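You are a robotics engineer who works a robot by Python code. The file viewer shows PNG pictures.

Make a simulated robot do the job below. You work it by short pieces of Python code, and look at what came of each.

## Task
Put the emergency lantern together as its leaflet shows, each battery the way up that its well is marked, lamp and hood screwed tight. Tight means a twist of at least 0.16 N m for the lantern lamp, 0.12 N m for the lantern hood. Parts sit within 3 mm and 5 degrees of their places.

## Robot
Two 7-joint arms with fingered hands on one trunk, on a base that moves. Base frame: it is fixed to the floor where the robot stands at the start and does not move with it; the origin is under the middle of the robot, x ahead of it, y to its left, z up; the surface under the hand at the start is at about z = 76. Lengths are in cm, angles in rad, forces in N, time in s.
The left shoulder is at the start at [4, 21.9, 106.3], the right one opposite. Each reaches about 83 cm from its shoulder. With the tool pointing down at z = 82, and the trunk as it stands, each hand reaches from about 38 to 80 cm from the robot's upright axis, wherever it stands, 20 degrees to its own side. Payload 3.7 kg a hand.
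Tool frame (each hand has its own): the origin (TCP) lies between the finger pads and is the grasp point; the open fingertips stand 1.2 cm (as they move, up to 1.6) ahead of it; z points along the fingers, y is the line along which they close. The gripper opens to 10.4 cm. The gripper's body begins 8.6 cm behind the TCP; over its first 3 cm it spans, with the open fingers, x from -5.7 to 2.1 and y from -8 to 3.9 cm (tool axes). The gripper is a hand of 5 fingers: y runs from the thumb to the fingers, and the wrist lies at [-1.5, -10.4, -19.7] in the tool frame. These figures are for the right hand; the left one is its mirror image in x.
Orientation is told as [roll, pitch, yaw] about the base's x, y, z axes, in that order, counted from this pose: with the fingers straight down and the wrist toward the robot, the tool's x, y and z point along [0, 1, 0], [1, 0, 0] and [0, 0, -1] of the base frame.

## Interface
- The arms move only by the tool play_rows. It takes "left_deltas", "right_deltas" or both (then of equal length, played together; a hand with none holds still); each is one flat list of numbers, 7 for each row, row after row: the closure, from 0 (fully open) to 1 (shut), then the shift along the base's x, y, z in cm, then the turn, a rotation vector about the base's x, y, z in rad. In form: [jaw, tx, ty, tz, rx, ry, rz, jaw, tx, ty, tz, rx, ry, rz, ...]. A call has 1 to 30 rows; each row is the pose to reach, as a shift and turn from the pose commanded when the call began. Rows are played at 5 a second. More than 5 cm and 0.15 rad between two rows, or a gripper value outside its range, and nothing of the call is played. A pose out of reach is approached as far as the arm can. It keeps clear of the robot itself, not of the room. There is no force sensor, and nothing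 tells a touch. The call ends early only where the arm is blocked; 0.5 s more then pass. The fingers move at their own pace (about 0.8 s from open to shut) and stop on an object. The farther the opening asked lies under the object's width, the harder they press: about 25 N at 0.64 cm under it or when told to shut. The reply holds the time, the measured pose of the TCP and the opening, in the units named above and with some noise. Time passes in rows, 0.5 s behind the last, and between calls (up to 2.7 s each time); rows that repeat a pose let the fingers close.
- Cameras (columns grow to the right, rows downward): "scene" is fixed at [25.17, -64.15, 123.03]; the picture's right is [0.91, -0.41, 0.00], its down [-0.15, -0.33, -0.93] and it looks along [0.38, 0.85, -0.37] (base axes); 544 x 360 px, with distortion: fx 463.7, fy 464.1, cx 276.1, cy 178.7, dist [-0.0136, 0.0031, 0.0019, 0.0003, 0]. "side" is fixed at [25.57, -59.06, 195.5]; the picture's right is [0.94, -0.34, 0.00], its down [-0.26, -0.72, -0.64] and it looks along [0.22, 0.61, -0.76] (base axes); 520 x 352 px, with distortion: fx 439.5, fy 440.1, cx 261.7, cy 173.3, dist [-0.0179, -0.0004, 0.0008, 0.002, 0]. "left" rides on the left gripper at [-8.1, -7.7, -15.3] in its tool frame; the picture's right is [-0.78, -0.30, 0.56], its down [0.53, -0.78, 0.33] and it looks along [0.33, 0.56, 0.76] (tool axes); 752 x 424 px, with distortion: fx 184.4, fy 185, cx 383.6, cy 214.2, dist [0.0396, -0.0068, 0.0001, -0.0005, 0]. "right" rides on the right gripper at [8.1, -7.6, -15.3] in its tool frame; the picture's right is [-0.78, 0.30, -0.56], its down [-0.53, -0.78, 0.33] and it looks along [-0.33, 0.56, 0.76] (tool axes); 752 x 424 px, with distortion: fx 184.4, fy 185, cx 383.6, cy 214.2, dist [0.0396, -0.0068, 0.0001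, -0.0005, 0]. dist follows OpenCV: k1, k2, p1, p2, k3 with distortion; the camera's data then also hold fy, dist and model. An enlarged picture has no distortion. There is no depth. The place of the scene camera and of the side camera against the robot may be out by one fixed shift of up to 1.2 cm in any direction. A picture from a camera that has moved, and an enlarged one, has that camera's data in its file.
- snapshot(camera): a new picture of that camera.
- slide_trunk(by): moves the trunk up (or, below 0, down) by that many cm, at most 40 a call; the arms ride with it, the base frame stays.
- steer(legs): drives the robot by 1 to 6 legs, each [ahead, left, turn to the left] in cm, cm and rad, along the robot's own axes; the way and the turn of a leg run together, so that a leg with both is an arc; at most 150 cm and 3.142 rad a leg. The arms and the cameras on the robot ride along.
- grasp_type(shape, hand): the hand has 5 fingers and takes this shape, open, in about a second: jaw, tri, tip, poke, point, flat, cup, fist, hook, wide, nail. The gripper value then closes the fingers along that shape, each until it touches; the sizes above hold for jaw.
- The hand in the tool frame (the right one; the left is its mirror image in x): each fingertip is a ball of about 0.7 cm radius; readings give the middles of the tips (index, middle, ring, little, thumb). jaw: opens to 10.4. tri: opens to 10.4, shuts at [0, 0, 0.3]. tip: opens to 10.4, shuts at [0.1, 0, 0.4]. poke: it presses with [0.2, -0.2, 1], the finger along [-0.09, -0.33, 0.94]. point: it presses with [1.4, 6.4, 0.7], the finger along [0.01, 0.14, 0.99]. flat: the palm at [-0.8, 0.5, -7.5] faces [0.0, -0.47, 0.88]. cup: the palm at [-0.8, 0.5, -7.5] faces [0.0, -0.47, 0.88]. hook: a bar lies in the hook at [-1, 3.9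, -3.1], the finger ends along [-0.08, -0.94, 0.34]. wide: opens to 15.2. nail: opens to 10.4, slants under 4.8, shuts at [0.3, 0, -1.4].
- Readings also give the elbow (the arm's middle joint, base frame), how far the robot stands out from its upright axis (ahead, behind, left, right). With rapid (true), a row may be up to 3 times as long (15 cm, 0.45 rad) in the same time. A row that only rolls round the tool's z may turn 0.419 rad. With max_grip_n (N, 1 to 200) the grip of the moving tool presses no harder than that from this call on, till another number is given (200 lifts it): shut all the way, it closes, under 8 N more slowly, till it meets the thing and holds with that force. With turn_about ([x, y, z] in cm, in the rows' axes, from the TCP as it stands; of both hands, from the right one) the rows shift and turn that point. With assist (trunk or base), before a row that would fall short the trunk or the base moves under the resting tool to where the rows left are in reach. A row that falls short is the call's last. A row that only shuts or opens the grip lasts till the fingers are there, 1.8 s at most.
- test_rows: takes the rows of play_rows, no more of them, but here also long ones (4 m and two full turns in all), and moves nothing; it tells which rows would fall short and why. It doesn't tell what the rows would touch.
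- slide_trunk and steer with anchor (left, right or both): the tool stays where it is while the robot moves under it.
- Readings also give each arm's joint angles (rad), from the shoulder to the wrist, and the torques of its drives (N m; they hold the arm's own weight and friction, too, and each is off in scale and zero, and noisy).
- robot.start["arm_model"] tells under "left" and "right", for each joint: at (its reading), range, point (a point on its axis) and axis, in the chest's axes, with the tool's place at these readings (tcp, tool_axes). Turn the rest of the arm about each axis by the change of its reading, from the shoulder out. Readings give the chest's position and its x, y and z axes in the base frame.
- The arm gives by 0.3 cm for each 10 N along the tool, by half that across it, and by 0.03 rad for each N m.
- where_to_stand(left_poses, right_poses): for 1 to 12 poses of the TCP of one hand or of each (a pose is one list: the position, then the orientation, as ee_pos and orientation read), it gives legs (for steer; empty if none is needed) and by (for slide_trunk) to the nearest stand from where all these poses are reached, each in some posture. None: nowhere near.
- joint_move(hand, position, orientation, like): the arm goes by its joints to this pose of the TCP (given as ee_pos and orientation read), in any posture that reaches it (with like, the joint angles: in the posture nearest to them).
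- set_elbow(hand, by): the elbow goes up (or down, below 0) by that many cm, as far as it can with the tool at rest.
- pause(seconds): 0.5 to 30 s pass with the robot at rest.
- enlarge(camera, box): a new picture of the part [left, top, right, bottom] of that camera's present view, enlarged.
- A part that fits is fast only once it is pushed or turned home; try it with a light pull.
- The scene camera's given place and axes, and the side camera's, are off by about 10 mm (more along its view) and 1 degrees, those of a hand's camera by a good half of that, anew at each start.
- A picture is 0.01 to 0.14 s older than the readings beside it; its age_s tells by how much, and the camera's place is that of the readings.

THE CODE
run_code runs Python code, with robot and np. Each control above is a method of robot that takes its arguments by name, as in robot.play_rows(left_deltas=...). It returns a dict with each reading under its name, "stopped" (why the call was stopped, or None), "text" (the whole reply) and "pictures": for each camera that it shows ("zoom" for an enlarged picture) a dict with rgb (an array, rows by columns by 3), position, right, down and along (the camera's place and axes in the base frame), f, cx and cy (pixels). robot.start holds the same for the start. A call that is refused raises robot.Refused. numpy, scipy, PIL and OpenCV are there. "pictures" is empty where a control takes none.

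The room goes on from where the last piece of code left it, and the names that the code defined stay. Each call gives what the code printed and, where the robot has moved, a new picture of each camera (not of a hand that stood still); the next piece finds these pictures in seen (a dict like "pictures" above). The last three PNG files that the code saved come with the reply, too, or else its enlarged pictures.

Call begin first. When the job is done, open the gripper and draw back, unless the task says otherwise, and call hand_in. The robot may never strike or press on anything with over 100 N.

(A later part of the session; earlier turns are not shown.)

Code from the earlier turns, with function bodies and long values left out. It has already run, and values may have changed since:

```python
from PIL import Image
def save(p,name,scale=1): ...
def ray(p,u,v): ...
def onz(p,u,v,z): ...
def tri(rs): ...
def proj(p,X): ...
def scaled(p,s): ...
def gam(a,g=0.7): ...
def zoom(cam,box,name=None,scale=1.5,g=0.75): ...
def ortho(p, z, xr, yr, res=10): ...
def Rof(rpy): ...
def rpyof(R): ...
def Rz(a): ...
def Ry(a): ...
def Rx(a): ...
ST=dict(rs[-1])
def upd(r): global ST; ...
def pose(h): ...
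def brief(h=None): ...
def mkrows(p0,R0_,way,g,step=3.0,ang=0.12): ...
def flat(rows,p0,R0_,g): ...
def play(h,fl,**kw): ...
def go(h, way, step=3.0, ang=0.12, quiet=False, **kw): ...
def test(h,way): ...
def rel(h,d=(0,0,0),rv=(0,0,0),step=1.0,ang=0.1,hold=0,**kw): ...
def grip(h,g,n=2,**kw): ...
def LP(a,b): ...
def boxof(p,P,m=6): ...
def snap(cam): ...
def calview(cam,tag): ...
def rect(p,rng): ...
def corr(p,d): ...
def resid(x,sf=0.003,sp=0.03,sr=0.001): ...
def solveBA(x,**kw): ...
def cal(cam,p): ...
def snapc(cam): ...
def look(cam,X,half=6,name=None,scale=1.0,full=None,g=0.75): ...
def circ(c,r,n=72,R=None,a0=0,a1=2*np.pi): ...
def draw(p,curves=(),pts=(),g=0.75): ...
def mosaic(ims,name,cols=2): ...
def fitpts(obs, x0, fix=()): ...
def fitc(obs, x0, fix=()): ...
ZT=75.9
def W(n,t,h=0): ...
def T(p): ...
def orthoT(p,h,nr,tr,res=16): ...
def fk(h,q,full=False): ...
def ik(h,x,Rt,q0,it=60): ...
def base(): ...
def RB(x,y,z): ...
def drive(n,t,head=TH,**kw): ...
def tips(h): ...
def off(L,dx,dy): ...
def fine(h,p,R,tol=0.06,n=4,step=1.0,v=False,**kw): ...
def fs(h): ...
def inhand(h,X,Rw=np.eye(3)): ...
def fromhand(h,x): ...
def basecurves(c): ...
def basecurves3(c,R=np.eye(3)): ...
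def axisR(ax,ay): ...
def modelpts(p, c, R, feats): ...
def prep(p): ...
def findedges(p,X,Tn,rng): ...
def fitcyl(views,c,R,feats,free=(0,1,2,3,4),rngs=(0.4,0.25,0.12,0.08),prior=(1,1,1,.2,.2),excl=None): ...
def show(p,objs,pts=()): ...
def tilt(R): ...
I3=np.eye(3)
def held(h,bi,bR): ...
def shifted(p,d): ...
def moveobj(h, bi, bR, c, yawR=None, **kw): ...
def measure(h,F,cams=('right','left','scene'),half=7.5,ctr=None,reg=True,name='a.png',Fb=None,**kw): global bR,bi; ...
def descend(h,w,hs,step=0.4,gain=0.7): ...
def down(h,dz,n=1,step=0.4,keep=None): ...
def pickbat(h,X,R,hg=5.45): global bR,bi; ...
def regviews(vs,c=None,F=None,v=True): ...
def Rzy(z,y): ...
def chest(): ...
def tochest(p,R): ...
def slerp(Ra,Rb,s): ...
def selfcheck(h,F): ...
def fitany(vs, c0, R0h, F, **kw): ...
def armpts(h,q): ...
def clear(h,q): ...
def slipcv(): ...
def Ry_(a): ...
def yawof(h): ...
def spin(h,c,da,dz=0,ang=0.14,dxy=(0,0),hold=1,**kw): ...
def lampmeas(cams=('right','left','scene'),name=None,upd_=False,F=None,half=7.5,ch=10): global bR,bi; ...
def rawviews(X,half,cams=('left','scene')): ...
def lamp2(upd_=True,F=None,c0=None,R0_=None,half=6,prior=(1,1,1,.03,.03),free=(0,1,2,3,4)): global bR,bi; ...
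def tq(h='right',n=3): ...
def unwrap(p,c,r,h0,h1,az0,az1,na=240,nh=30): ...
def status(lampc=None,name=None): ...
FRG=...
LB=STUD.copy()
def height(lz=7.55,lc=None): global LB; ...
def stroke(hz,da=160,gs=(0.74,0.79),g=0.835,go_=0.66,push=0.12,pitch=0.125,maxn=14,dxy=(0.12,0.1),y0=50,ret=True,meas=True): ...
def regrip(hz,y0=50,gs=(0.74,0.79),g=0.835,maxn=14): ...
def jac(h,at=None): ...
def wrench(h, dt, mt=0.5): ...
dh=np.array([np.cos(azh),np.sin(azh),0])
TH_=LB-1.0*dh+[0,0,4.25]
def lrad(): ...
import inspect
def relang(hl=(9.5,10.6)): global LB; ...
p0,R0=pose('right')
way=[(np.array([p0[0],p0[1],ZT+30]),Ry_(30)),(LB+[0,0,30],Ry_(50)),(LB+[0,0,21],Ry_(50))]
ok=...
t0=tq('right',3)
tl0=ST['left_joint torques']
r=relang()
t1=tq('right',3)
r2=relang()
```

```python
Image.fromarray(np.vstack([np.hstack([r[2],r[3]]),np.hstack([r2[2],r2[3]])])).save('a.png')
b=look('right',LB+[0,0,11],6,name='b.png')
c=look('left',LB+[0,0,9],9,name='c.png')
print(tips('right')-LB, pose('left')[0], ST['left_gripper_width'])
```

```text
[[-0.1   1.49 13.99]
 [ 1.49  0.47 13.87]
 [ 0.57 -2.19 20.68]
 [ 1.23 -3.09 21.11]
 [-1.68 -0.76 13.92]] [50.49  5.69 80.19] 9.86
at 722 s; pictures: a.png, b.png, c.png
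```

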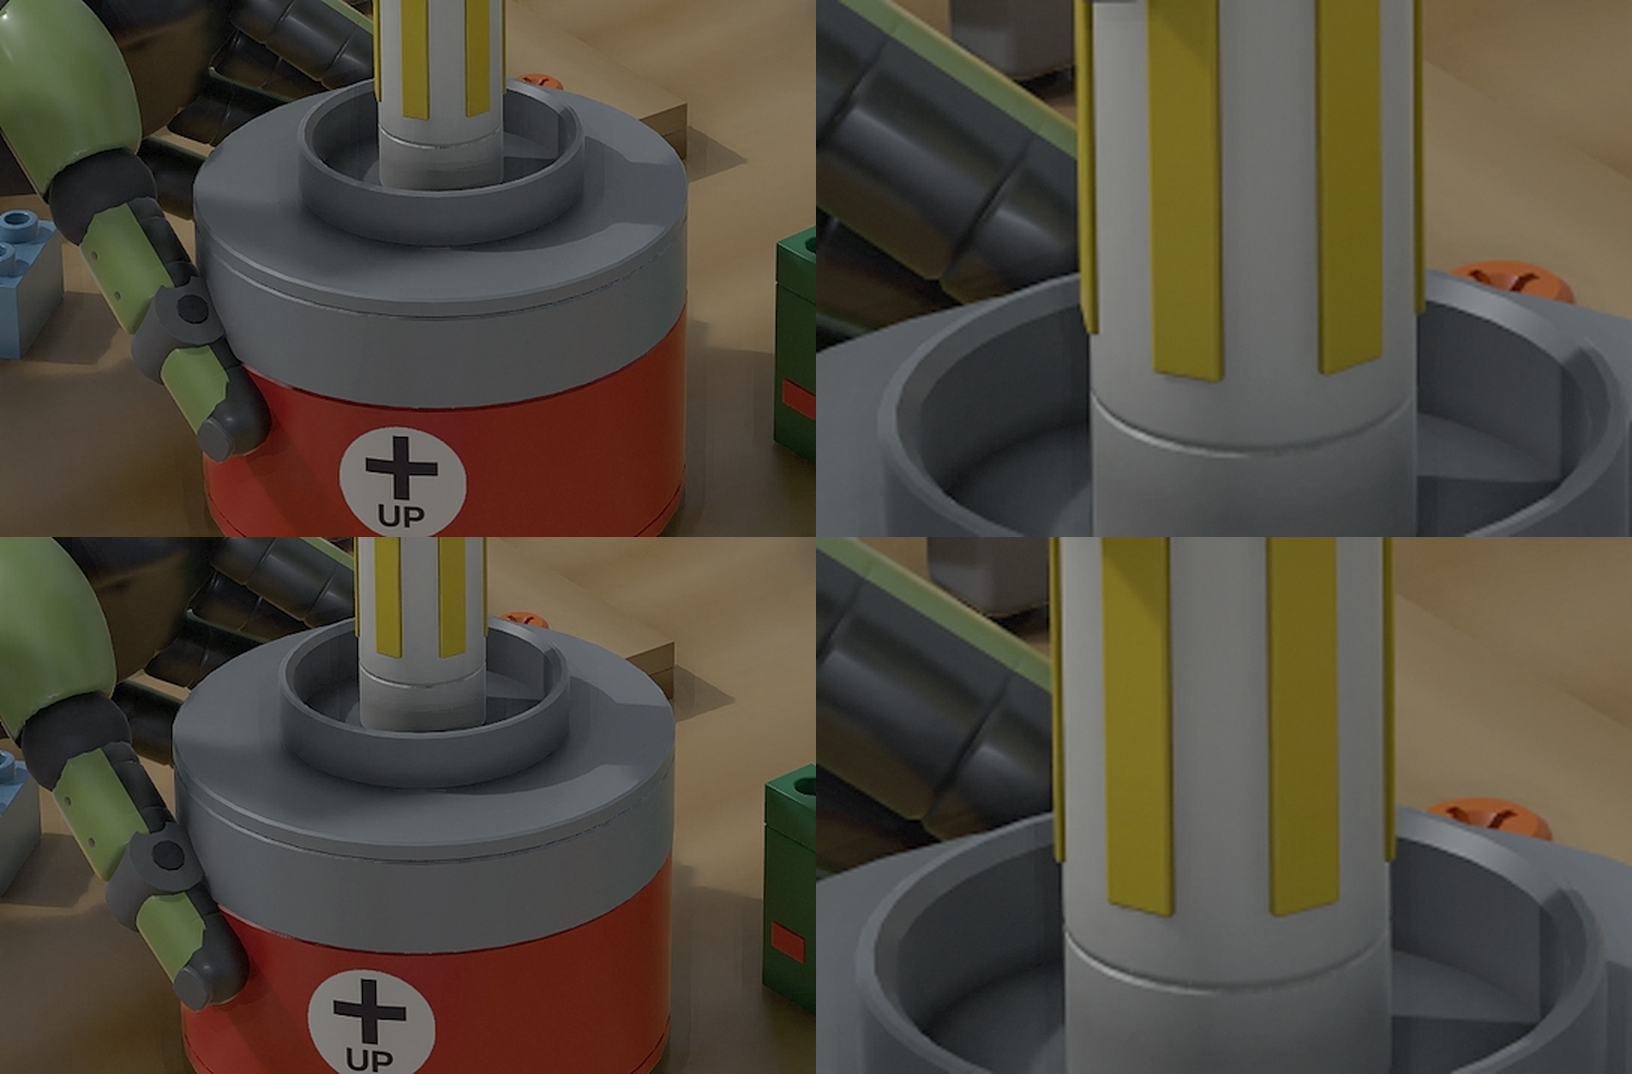

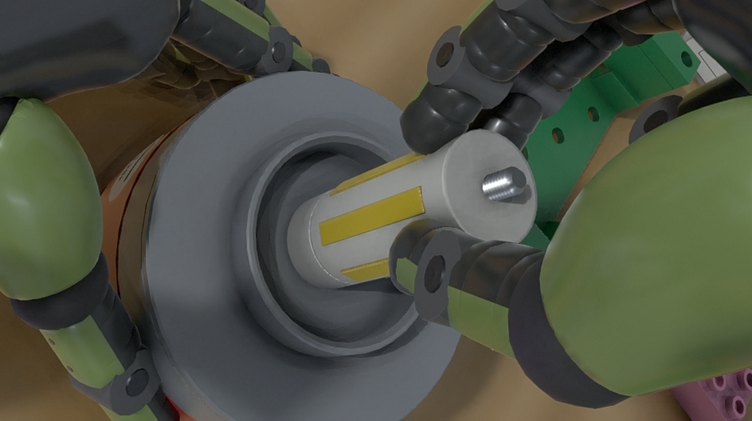

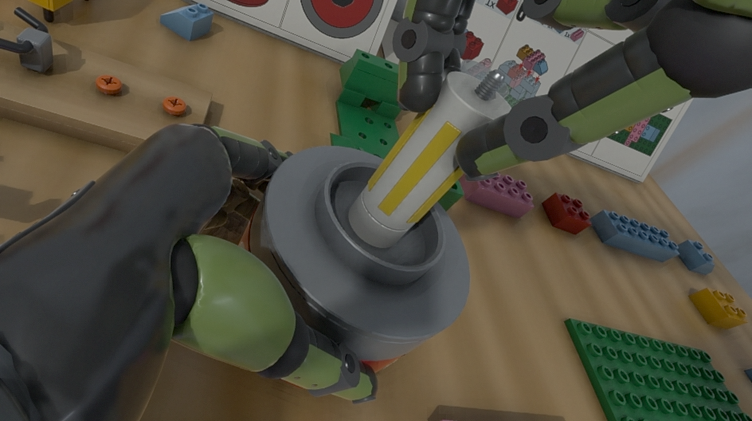

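```python
def cc3(P):
    A=2*np.array([P[1,:2]-P[0,:2],P[2,:2]-P[0,:2]]); b=np.array([P[1,:2]@P[1,:2]-P[0,:2]@P[0,:2],P[2,:2]@P[2,:2]-P[0,:2]@P[0,:2]])
    c=np.linalg.solve(A,b); return c,np.linalg.norm(P[0,:2]-c)
def gcen(h='right'):
    c,r_=cc3(tips(h)[[0,1,4]]); p,R=pose(h); off=R.T@np.r_[c-p[:2],0]
    print('  grip centre',c,'r %.2f'%r_,'tool off',off[:2]); return np.r_[c,p[2]]
LB0=np.array([51.19,5.1,ZT])
gcen()
def tiltfit():
    p=look('scene',LB0+[0,0,7.5],8.5,scale=1.5)
    cb,Rb,qb=fitcyl([p],LB0,I3,FRG+[('s',8.6,12.5,1.33)],free=(0,1,3,4),rngs=(0.6,0.3,0.15,0.08),prior=(1,1,1,1,1))
    print('  base',cb,'axis',np.round(Rb[:,2],3),qb); return cb,Rb,p
cb,Rb,p=tiltfit()
rel('right',(-0.35,0.25,0),step=0.2,hold=1)
cb,Rb,p=tiltfit(); gcen(); r=relang()
Image.fromarray(gam(p['rgb'])).save('a.png')
```

```text
grip centre [51.63  4.68] r 1.70 tool off [-0.58  0.12]
  base [51.59  4.71 75.9 ] axis [0.01 0.02 1.  ] (176, 0.83)
  base [51.62  4.79 75.9 ] axis [-0.    0.03  1.  ] (183, 0.85)
  grip centre [51.29  4.96] r 1.77 tool off [-0.53  0.06]
  base [51.72  5.17 75.9 ] lamp off [-0.48 -1.08] label -124.9 [-140 -111] strip -86.5 rel 38.4 yaw 35.0
at 723 s; pictures: scene, side, a.png
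```

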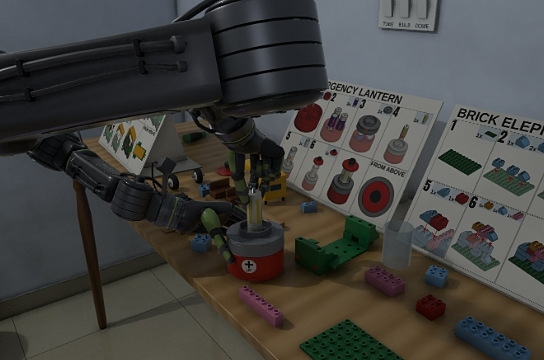

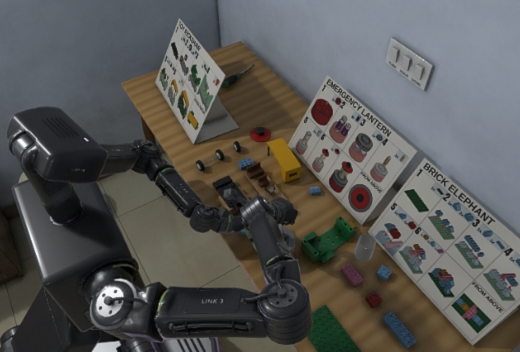

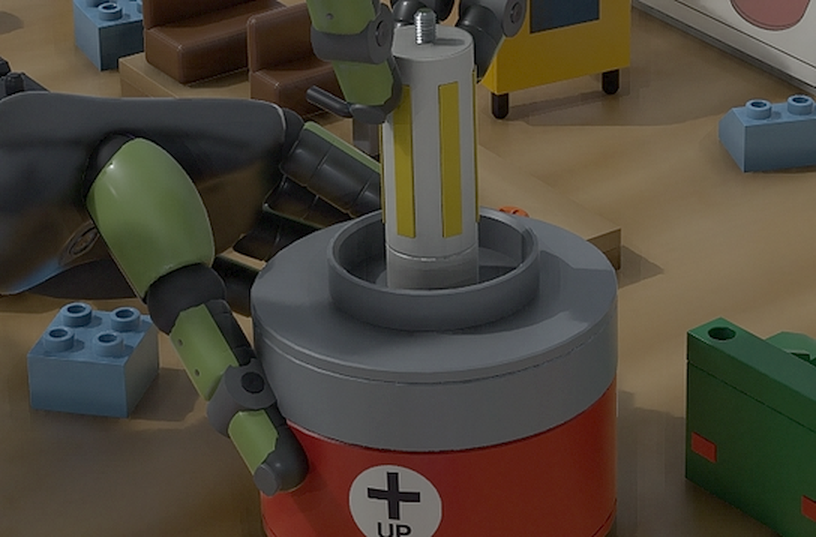

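```python
rel('right',(0.15,-0.08,0),step=0.2,hold=1)
c=gcen(); ta=tq('right',3); tla=ST['left_joint torques']
spin('right',c,-15,ang=0.05)
tb=tq('right',3); print(tb-t0, wrench('right',tb-t0)); print('left',np.array(ST['left_joint torques'])-tl0)
r3=relang(); gcen(); print(ST['right_gripper_width'], tips('left'))
cb,Rb,p=tiltfit()
Image.fromarray(gam(p['rgb'])).save('a.png')
```

```text
grip centre [51.52  4.86] r 1.73 tool off [-0.52  0.1 ]
[ 1.23  0.58  0.68  0.5  -0.49  0.45  0.24] (array([-3.79, -2.1 ,  2.56,  0.24, -1.12, -0.49]), array([0.7 , 1.23, 0.85, 0.24, 0.18, 0.12]))
left [ 0.99  0.33  1.52 -0.24 -0.29 -0.16  0.09]
  base [51.73  5.13 75.9 ] lamp off [-0.4  -0.93] label -134.8 [-149 -120] strip -98.8 rel 36.0 yaw 20.3
  grip centre [51.36  4.79] r 1.70 tool off [-0.53  0.12]
1.82 [[55.73  8.27 80.48]
 [55.23  8.74 78.83]
 [54.2   9.62 77.58]
 [53.06 11.55 77.25]
 [46.1   2.71 79.89]]
  base [51.55  4.71 75.9 ] axis [0.01 0.04 1.  ] (179, 0.82)
at 728 s; pictures: scene, right, side, a.png
```

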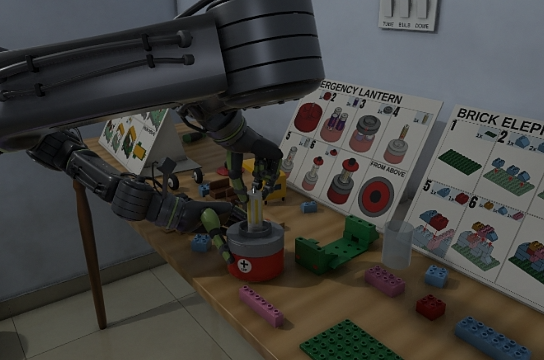

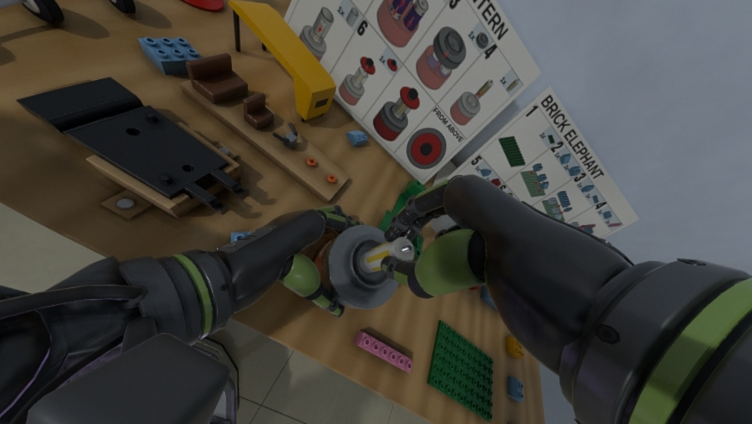

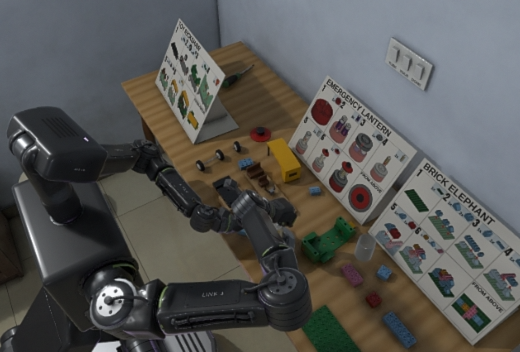

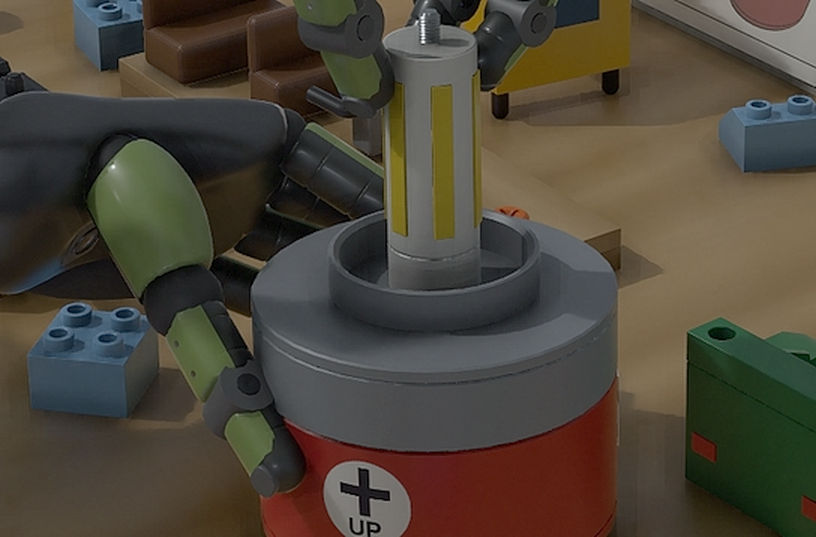

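```python
def tq2(n=5):
    a=[];b=[]
    for i in range(n): upd(robot.pause(seconds=0.5)); a.append(ST['right_joint torques']); b.append(ST['left_joint torques'])
    return np.mean(a,0),np.mean(b,0)
A1,B1=tq2()
ra=relang()
for g in (0.84,0.81,0.78,0.74,0.66):
    grip('right',g,n=2); print(g,ST['right_gripper_width']); ra=relang()
A2,B2=tq2()
print(A1-A2,wrench('right',A1-A2)); print(B1-B2,wrench('left',B1-B2))
cb,Rb,p=tiltfit()
Image.fromarray(gam(p['rgb'])).save('a.png')
```

```text
base [51.76  5.09 75.9 ] lamp off [-0.55 -1.24] label -135.6 [-150 -121] strip -99.9 rel 35.7 yaw 20.3
0.84 1.97
  base [51.89  5.12 75.9 ] lamp off [-0.58 -1.25] label -135.2 [-150 -120] strip -100.0 rel 35.2 yaw 20.1
0.81 1.99
  base [51.61  4.35 75.9 ] lamp off [-0.36 -0.93] label -135.6 [-150 -121] strip -99.5 rel 36.1 yaw 20.1
0.78 2.28
  base [51.64  4.3  75.9 ] lamp off [-0.3 -0.8] label -135.4 [-150 -121] strip -99.9 rel 35.4 yaw 20.1
0.74 2.87
  base [51.67  4.25 75.9 ] lamp off [-0.22 -0.58] label -135.5 [-150 -121] strip -99.9 rel 35.6 yaw 20.1
0.66 3.68
  base [51.69  4.19 75.9 ] lamp off [-0.29 -0.69] label -135.8 [-150 -122] strip -100.1 rel 35.6 yaw 20.1
[ 1.32 -0.86  2.04  0.05 -0.22 -0.41  0.29] (array([-0.79,  3.14,  3.5 , -0.2 , -0.05, -0.33]), array([0.7 , 1.23, 0.85, 0.24, 0.18, 0.12]))
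[-0.13 -1.28 -0.11  0.45  0.02  0.43  0.05] (array([ 0.93, -2.45, -0.48, -0.07, -0.04, -0.  ]), array([0.98, 1.16, 0.78, 0.12, 0.19, 0.19]))
  base [50.51  4.49 75.9 ] axis [0.05 0.01 1.  ] (90, 0.56)
at 739 s; pictures: scene, right, left, side, a.png
```

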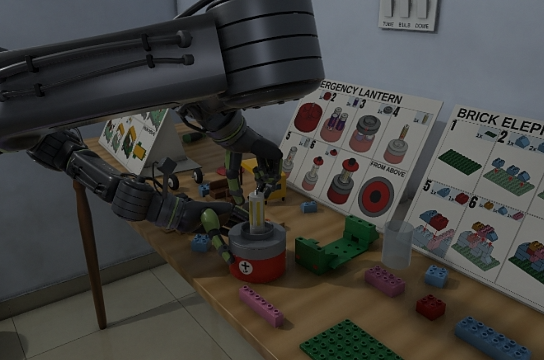

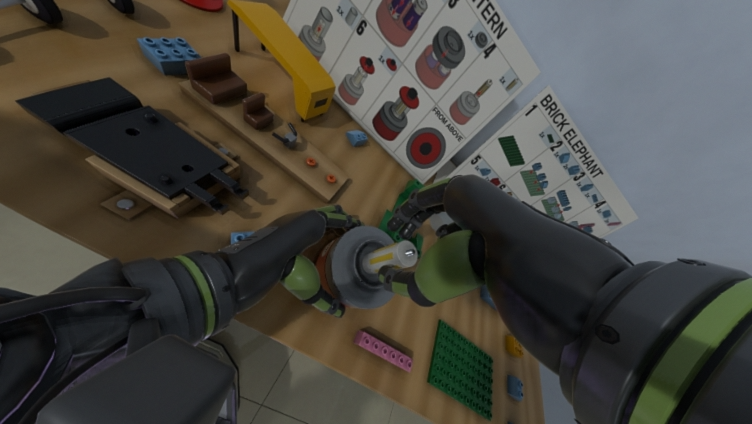

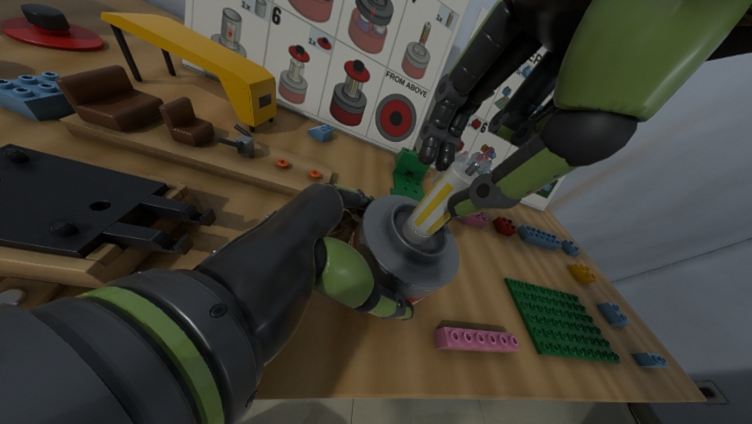

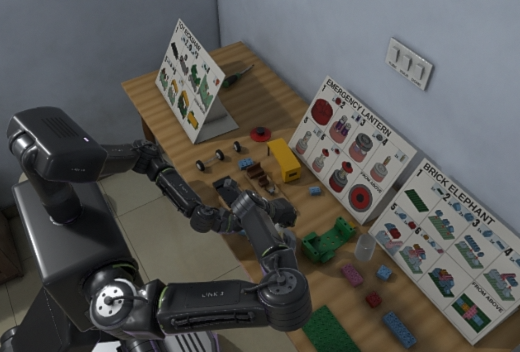

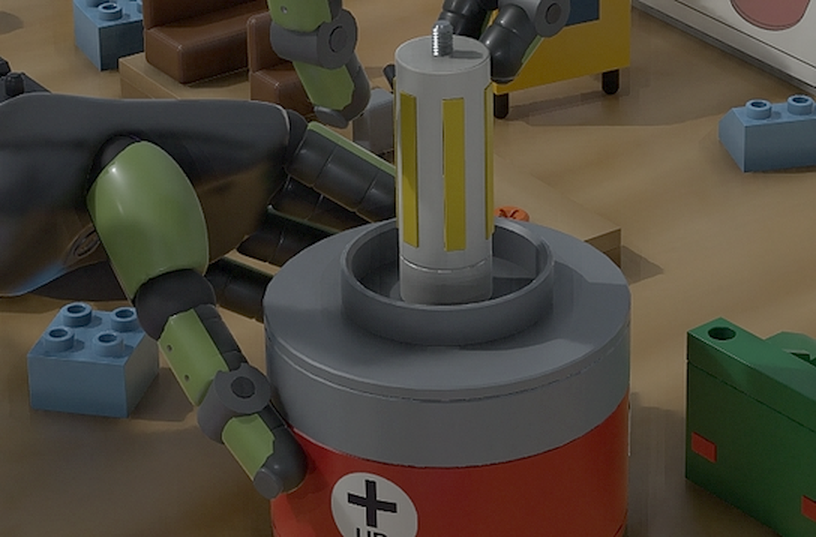

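```python
p,R=pose('right')
go('right',[(p+[0,0,6],R),(W(46,-20,30),Ry_(0))],step=2.0)
for g in (0.33,0.27,0.17): grip('left',g,n=1)
print(ST['left_gripper_width'],dh,TH_)
p,R=pose('left')
print(tips('left')-[0,0,ZT])
go('left',[(p-dh*4+[0,0,1.0],R)],step=1.0)
a=look('scene',LB+[0,0,8],16,name='a.png')
```

```text
right pos [49.26, -9.67, 105.75] rpy [-0.1  0.2 -0.1] w 3.66 q [ 2.21  1.02 -1.83  2.18 -1.76  1.49 -1.78] elb [30.84, -39.32, 123.09]
12.62 [ 0.53 -0.85  0.  ] [50.27  6.08 80.15]
[[56.46  9.28  4.81]
 [56.14 10.01  3.42]
 [55.51 10.95  2.08]
 [53.93 12.83  1.82]
 [44.53  2.14  4.25]]
left pos [48.38, 8.95, 81.07] rpy [-59.8   0.1  32. ] w 12.63 q [ 0.83  0.55 -1.52  1.93 -0.26 -0.91  2.59] elb [17.54, 44.9, 93.57]
at 747 s; pictures: scene, right, left, side, a.png
```

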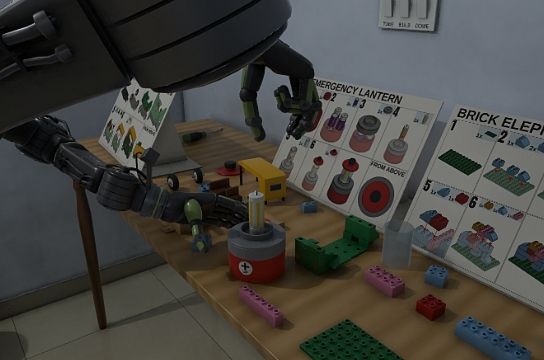

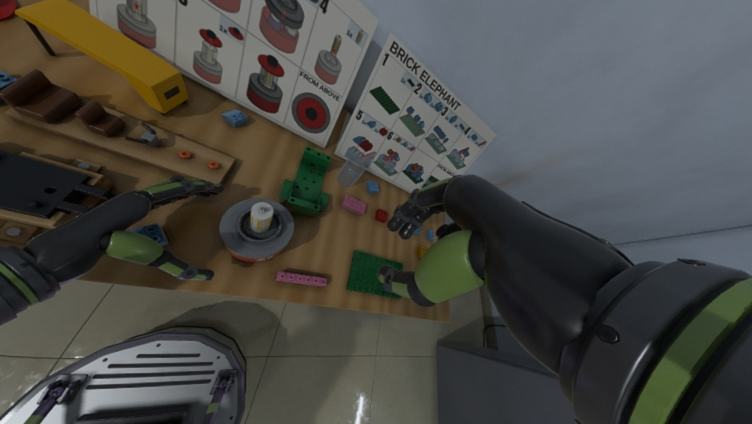

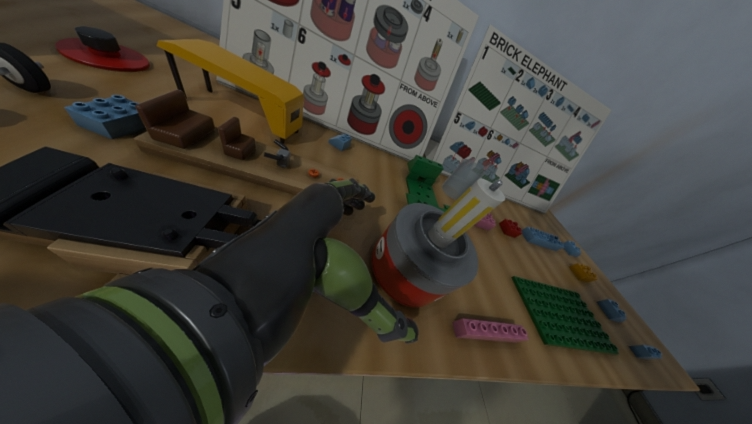

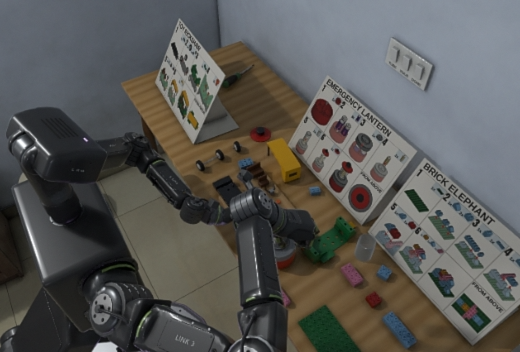

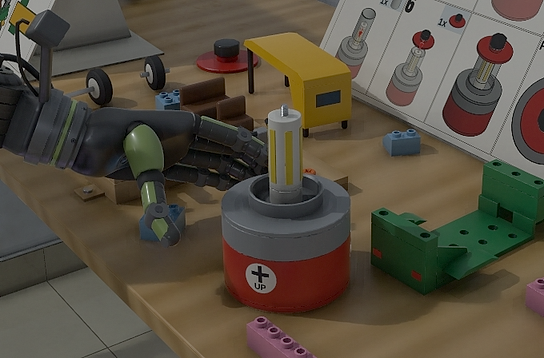

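```python
p,R=pose('left')
go('left',[(p-dh*2+[0,0,6],R),(p-dh*6+[0,0,22],R)],step=2.0)
r=relang(); r=relang()
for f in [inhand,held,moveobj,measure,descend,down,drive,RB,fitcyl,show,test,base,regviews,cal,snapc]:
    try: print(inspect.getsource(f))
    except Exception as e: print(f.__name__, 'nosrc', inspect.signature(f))
print(FRG)
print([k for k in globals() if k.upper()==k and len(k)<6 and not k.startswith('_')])
```

```text
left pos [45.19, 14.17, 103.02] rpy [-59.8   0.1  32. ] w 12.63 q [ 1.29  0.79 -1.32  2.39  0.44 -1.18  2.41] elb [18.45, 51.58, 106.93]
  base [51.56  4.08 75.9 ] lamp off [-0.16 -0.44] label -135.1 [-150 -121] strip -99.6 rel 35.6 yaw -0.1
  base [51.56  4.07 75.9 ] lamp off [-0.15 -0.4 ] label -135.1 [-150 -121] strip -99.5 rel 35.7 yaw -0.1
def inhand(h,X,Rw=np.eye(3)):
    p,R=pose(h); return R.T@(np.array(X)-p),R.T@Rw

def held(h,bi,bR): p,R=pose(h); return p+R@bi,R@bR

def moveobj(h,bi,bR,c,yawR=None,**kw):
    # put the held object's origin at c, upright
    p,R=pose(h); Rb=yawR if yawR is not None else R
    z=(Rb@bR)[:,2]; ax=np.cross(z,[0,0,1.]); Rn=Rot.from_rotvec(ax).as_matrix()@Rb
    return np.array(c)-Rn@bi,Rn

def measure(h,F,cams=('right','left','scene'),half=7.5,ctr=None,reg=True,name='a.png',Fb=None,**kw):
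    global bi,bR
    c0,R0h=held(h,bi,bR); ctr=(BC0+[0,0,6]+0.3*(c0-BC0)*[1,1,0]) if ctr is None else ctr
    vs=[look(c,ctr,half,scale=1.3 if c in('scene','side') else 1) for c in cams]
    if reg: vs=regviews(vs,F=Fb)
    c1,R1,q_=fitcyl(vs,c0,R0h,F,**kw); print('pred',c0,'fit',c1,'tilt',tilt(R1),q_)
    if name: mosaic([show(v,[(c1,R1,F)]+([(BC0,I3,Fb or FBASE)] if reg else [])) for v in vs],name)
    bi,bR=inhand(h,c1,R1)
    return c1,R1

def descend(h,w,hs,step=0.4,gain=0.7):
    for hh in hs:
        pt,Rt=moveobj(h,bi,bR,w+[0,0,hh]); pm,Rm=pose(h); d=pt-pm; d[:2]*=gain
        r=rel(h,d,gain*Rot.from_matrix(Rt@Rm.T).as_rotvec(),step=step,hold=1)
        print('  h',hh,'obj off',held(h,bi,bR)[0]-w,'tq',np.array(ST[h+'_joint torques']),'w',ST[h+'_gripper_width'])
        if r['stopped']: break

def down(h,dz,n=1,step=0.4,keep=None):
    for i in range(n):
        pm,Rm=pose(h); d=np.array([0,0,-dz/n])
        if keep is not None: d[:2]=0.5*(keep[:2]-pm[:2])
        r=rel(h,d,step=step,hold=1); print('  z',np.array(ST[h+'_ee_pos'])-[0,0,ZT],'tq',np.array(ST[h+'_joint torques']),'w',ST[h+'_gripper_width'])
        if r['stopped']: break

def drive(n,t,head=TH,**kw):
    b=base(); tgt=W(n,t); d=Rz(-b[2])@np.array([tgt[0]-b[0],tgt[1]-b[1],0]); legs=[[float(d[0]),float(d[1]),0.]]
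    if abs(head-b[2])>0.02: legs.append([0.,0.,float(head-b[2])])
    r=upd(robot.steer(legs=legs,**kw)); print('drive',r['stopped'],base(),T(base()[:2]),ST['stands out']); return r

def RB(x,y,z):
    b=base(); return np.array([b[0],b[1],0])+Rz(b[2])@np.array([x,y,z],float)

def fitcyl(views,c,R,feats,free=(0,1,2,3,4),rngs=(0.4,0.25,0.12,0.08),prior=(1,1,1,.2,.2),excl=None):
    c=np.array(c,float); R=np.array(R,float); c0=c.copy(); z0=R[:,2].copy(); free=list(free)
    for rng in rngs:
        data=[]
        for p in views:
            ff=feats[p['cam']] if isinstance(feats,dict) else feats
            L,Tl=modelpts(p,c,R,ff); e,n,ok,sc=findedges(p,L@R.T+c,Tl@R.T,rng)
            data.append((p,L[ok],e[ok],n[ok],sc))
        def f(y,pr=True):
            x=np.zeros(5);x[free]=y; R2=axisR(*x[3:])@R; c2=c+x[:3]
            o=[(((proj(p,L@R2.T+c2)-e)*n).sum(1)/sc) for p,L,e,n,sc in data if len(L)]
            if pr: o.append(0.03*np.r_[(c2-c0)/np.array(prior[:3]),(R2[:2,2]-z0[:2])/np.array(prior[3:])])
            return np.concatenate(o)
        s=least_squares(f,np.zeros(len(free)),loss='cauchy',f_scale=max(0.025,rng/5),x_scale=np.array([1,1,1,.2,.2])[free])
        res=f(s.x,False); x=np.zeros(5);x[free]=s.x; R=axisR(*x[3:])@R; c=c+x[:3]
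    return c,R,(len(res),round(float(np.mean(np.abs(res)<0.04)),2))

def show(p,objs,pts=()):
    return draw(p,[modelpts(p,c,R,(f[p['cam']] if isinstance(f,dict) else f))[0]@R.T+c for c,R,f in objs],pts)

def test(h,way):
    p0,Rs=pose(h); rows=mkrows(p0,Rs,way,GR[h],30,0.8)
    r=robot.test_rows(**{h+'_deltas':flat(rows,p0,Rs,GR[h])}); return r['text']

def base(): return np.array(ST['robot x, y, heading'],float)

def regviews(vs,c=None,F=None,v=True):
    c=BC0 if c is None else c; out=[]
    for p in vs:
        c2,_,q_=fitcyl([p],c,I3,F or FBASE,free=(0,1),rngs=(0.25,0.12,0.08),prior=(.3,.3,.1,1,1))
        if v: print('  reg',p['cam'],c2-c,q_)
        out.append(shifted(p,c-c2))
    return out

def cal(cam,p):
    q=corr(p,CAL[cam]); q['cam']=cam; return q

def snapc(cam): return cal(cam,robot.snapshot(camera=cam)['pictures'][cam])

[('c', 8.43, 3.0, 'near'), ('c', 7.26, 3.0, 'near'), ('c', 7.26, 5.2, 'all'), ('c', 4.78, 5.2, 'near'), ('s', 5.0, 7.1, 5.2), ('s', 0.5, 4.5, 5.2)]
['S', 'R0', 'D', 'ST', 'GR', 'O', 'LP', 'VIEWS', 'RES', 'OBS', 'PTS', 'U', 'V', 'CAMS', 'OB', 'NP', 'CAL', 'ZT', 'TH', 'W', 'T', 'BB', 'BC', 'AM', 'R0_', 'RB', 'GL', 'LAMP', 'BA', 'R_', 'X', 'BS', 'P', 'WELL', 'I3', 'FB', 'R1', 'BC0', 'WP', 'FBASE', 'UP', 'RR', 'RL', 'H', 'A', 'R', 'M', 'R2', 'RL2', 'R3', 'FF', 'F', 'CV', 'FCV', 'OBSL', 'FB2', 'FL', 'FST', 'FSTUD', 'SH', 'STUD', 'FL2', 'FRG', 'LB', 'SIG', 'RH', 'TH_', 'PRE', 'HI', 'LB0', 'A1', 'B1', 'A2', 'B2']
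at 750 s; pictures: scene, left, side, 1415_zoom.png, 1417_zoom.png, 1419_zoom.png
```

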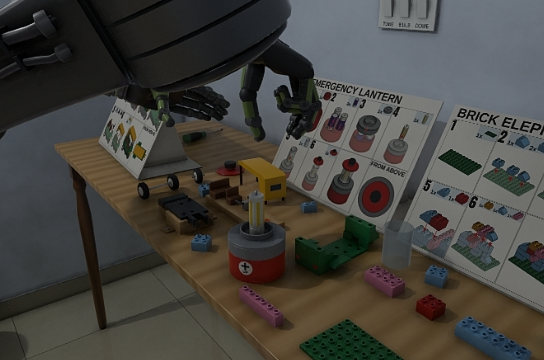

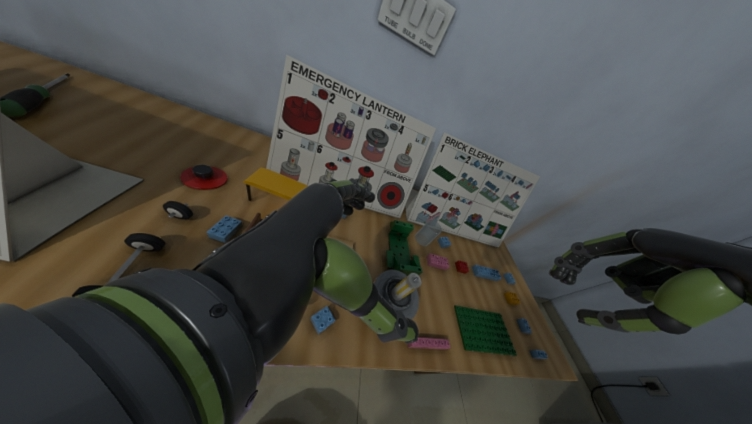

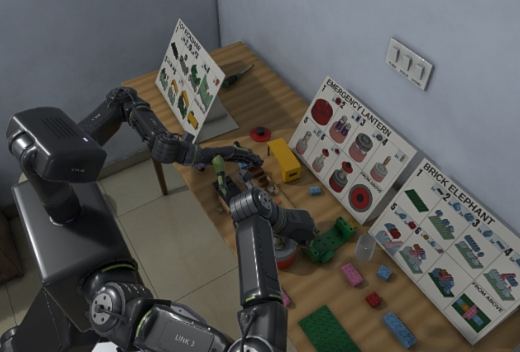

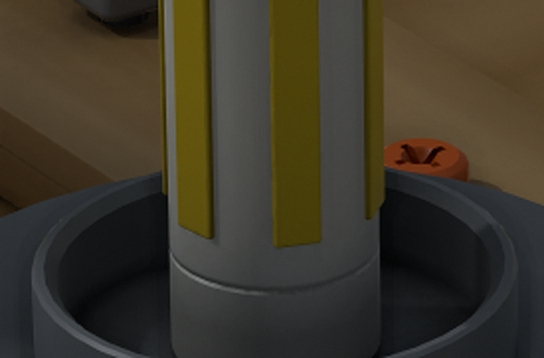

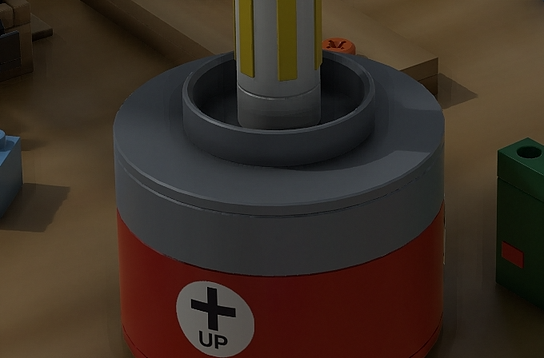

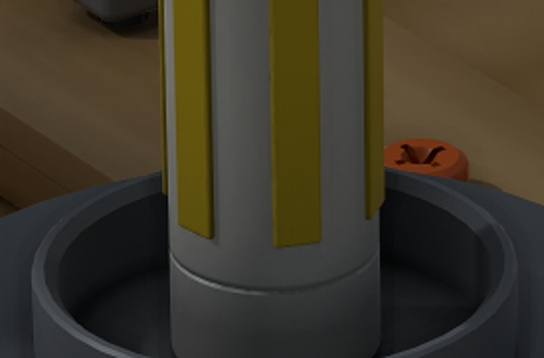

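```python
G0=np.array([76.25,-4.6,ZT])
FG=[('c',7.6,2.63,'all'),('c',0.0,2.63,'near'),('s',0.5,7.1,2.63)]
vs=[look(c,G0+[0,0,3.8],6,scale=1.2) for c in ('scene','side','right','left')]
gc,gR,q_=fitcyl(vs[:2],G0,I3,FG,free=(0,1),rngs=(0.5,0.3,0.15)); print(gc,q_,T(gc))
mosaic([show(v,[(gc,I3,FG)]) for v in vs],'a.png')
for y in (-10,0,15):
    print(y,test('right',[(gc+[0,0,22],Ry_(y)),(gc+[0,0,6.05],Ry_(y))])[:400])
print(base(),T(base()[:2]),chest())
```

```text
[76.31 -4.49 75.9 ] (192, 0.53) [ 73.71 -20.26   0.  ]
-10 every row is in reach
right fingertips at the last pose, as now bent (base frame): [[78.8, -4.3, 81.6], [78.5, -6.0, 81.6], [75.1, -7.0, 87.5], [74.8, -8.1, 88.2], [73.7, -4.2, 81.7]]
0 every row is in reach
right fingertips at the last pose, as now bent (base frame): [[78.7, -3.9, 81.6], [78.7, -5.6, 81.6], [75.5, -7.2, 87.5], [75.4, -8.3, 88.2], [73.7, -4.7, 81.7]]
15 every row is in reach
right fingertips at the last pose, as now bent (base frame): [[78.4, -3.2, 81.6], [78.9, -4.9, 81.6], [76.2, -7.3, 87.5], [76.4, -8.4, 88.2], [73.8, -5.3, 81.7]]
[1.77 3.1  0.22] [2.38 2.66] (array([  1.73,   3.38, 112.75]), array([[ 0.98, -0.22,  0.  ],
       [ 0.22,  0.98, -0.  ],
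       [-0.  ,  0.  ,  1.  ]]))
at 750 s; pictures: scene, side, a.png
```

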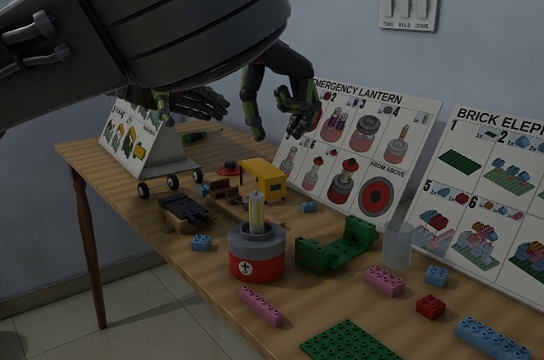

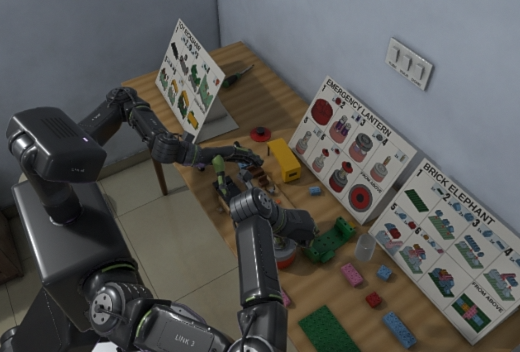

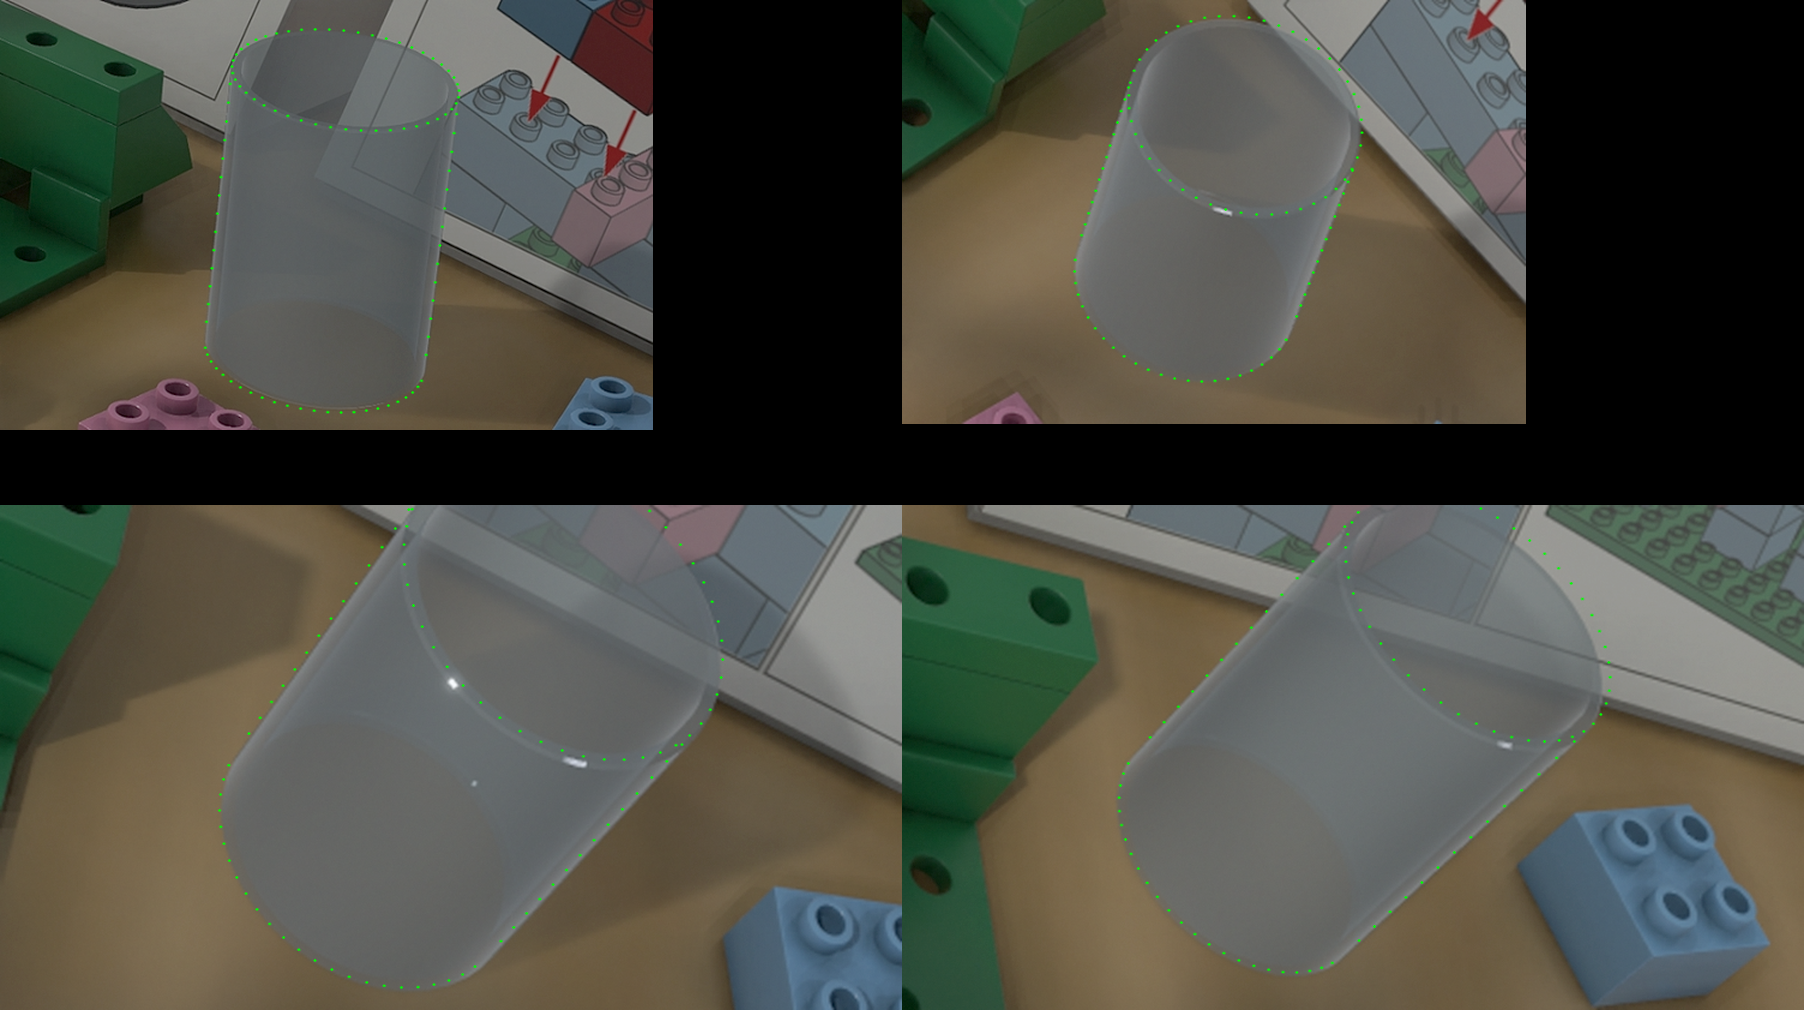

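```python
drive(7.5,2.6)
grip('right',0.3,n=1)
Rg=Ry_(-10)
way=[(gc+[-6,0,26],Rg),(gc+[0,0,20],Rg),(gc+[0,0,11.5],Rg)]
print(test('right',way)[:200])
go('right',way)
print(tips('right')-gc)
vs=[look(c,gc+[0,0,6],9,scale=1.2) for c in ('scene','side','right')]
g2,_,q_=fitcyl(vs[2:],gc,I3,FG,free=(0,1),rngs=(0.4,0.25,0.12)); print(g2,q_)
mosaic([show(v,[(gc,I3,FG)]) for v in vs],'a.png')
```

```text
drive None [6.19 4.4  0.23] [6.97 3.02] [52.8, 36.4, 49.8, 54.8]
every row is in reach
right fingertips at the last pose, as now bent (base frame): [[80.8, -4.4, 87.0], [80.3, -6.2, 87.0], [75.1, -6.9, 92.9], [74.9, -8.0, 93.6], [71.8, -3.8, 87.1]]
right pos [76.43, -4.41, 87.21] rpy [-0.1  0.2 -9.9] w 7.19 q [ 1.66  0.55 -1.94  1.23 -2.03  1.03 -1.84] elb [45.68, -24.42, 114.61]
[[ 4.63  0.2  10.87]
 [ 4.23 -1.59 10.93]
 [-0.89 -2.24 16.75]
 [-1.28 -3.3  17.53]
 [-4.26  0.87 11.03]]
[76.15 -4.5  75.9 ] (94, 0.88)
at 756 s; pictures: scene, right, left, side, a.png
```

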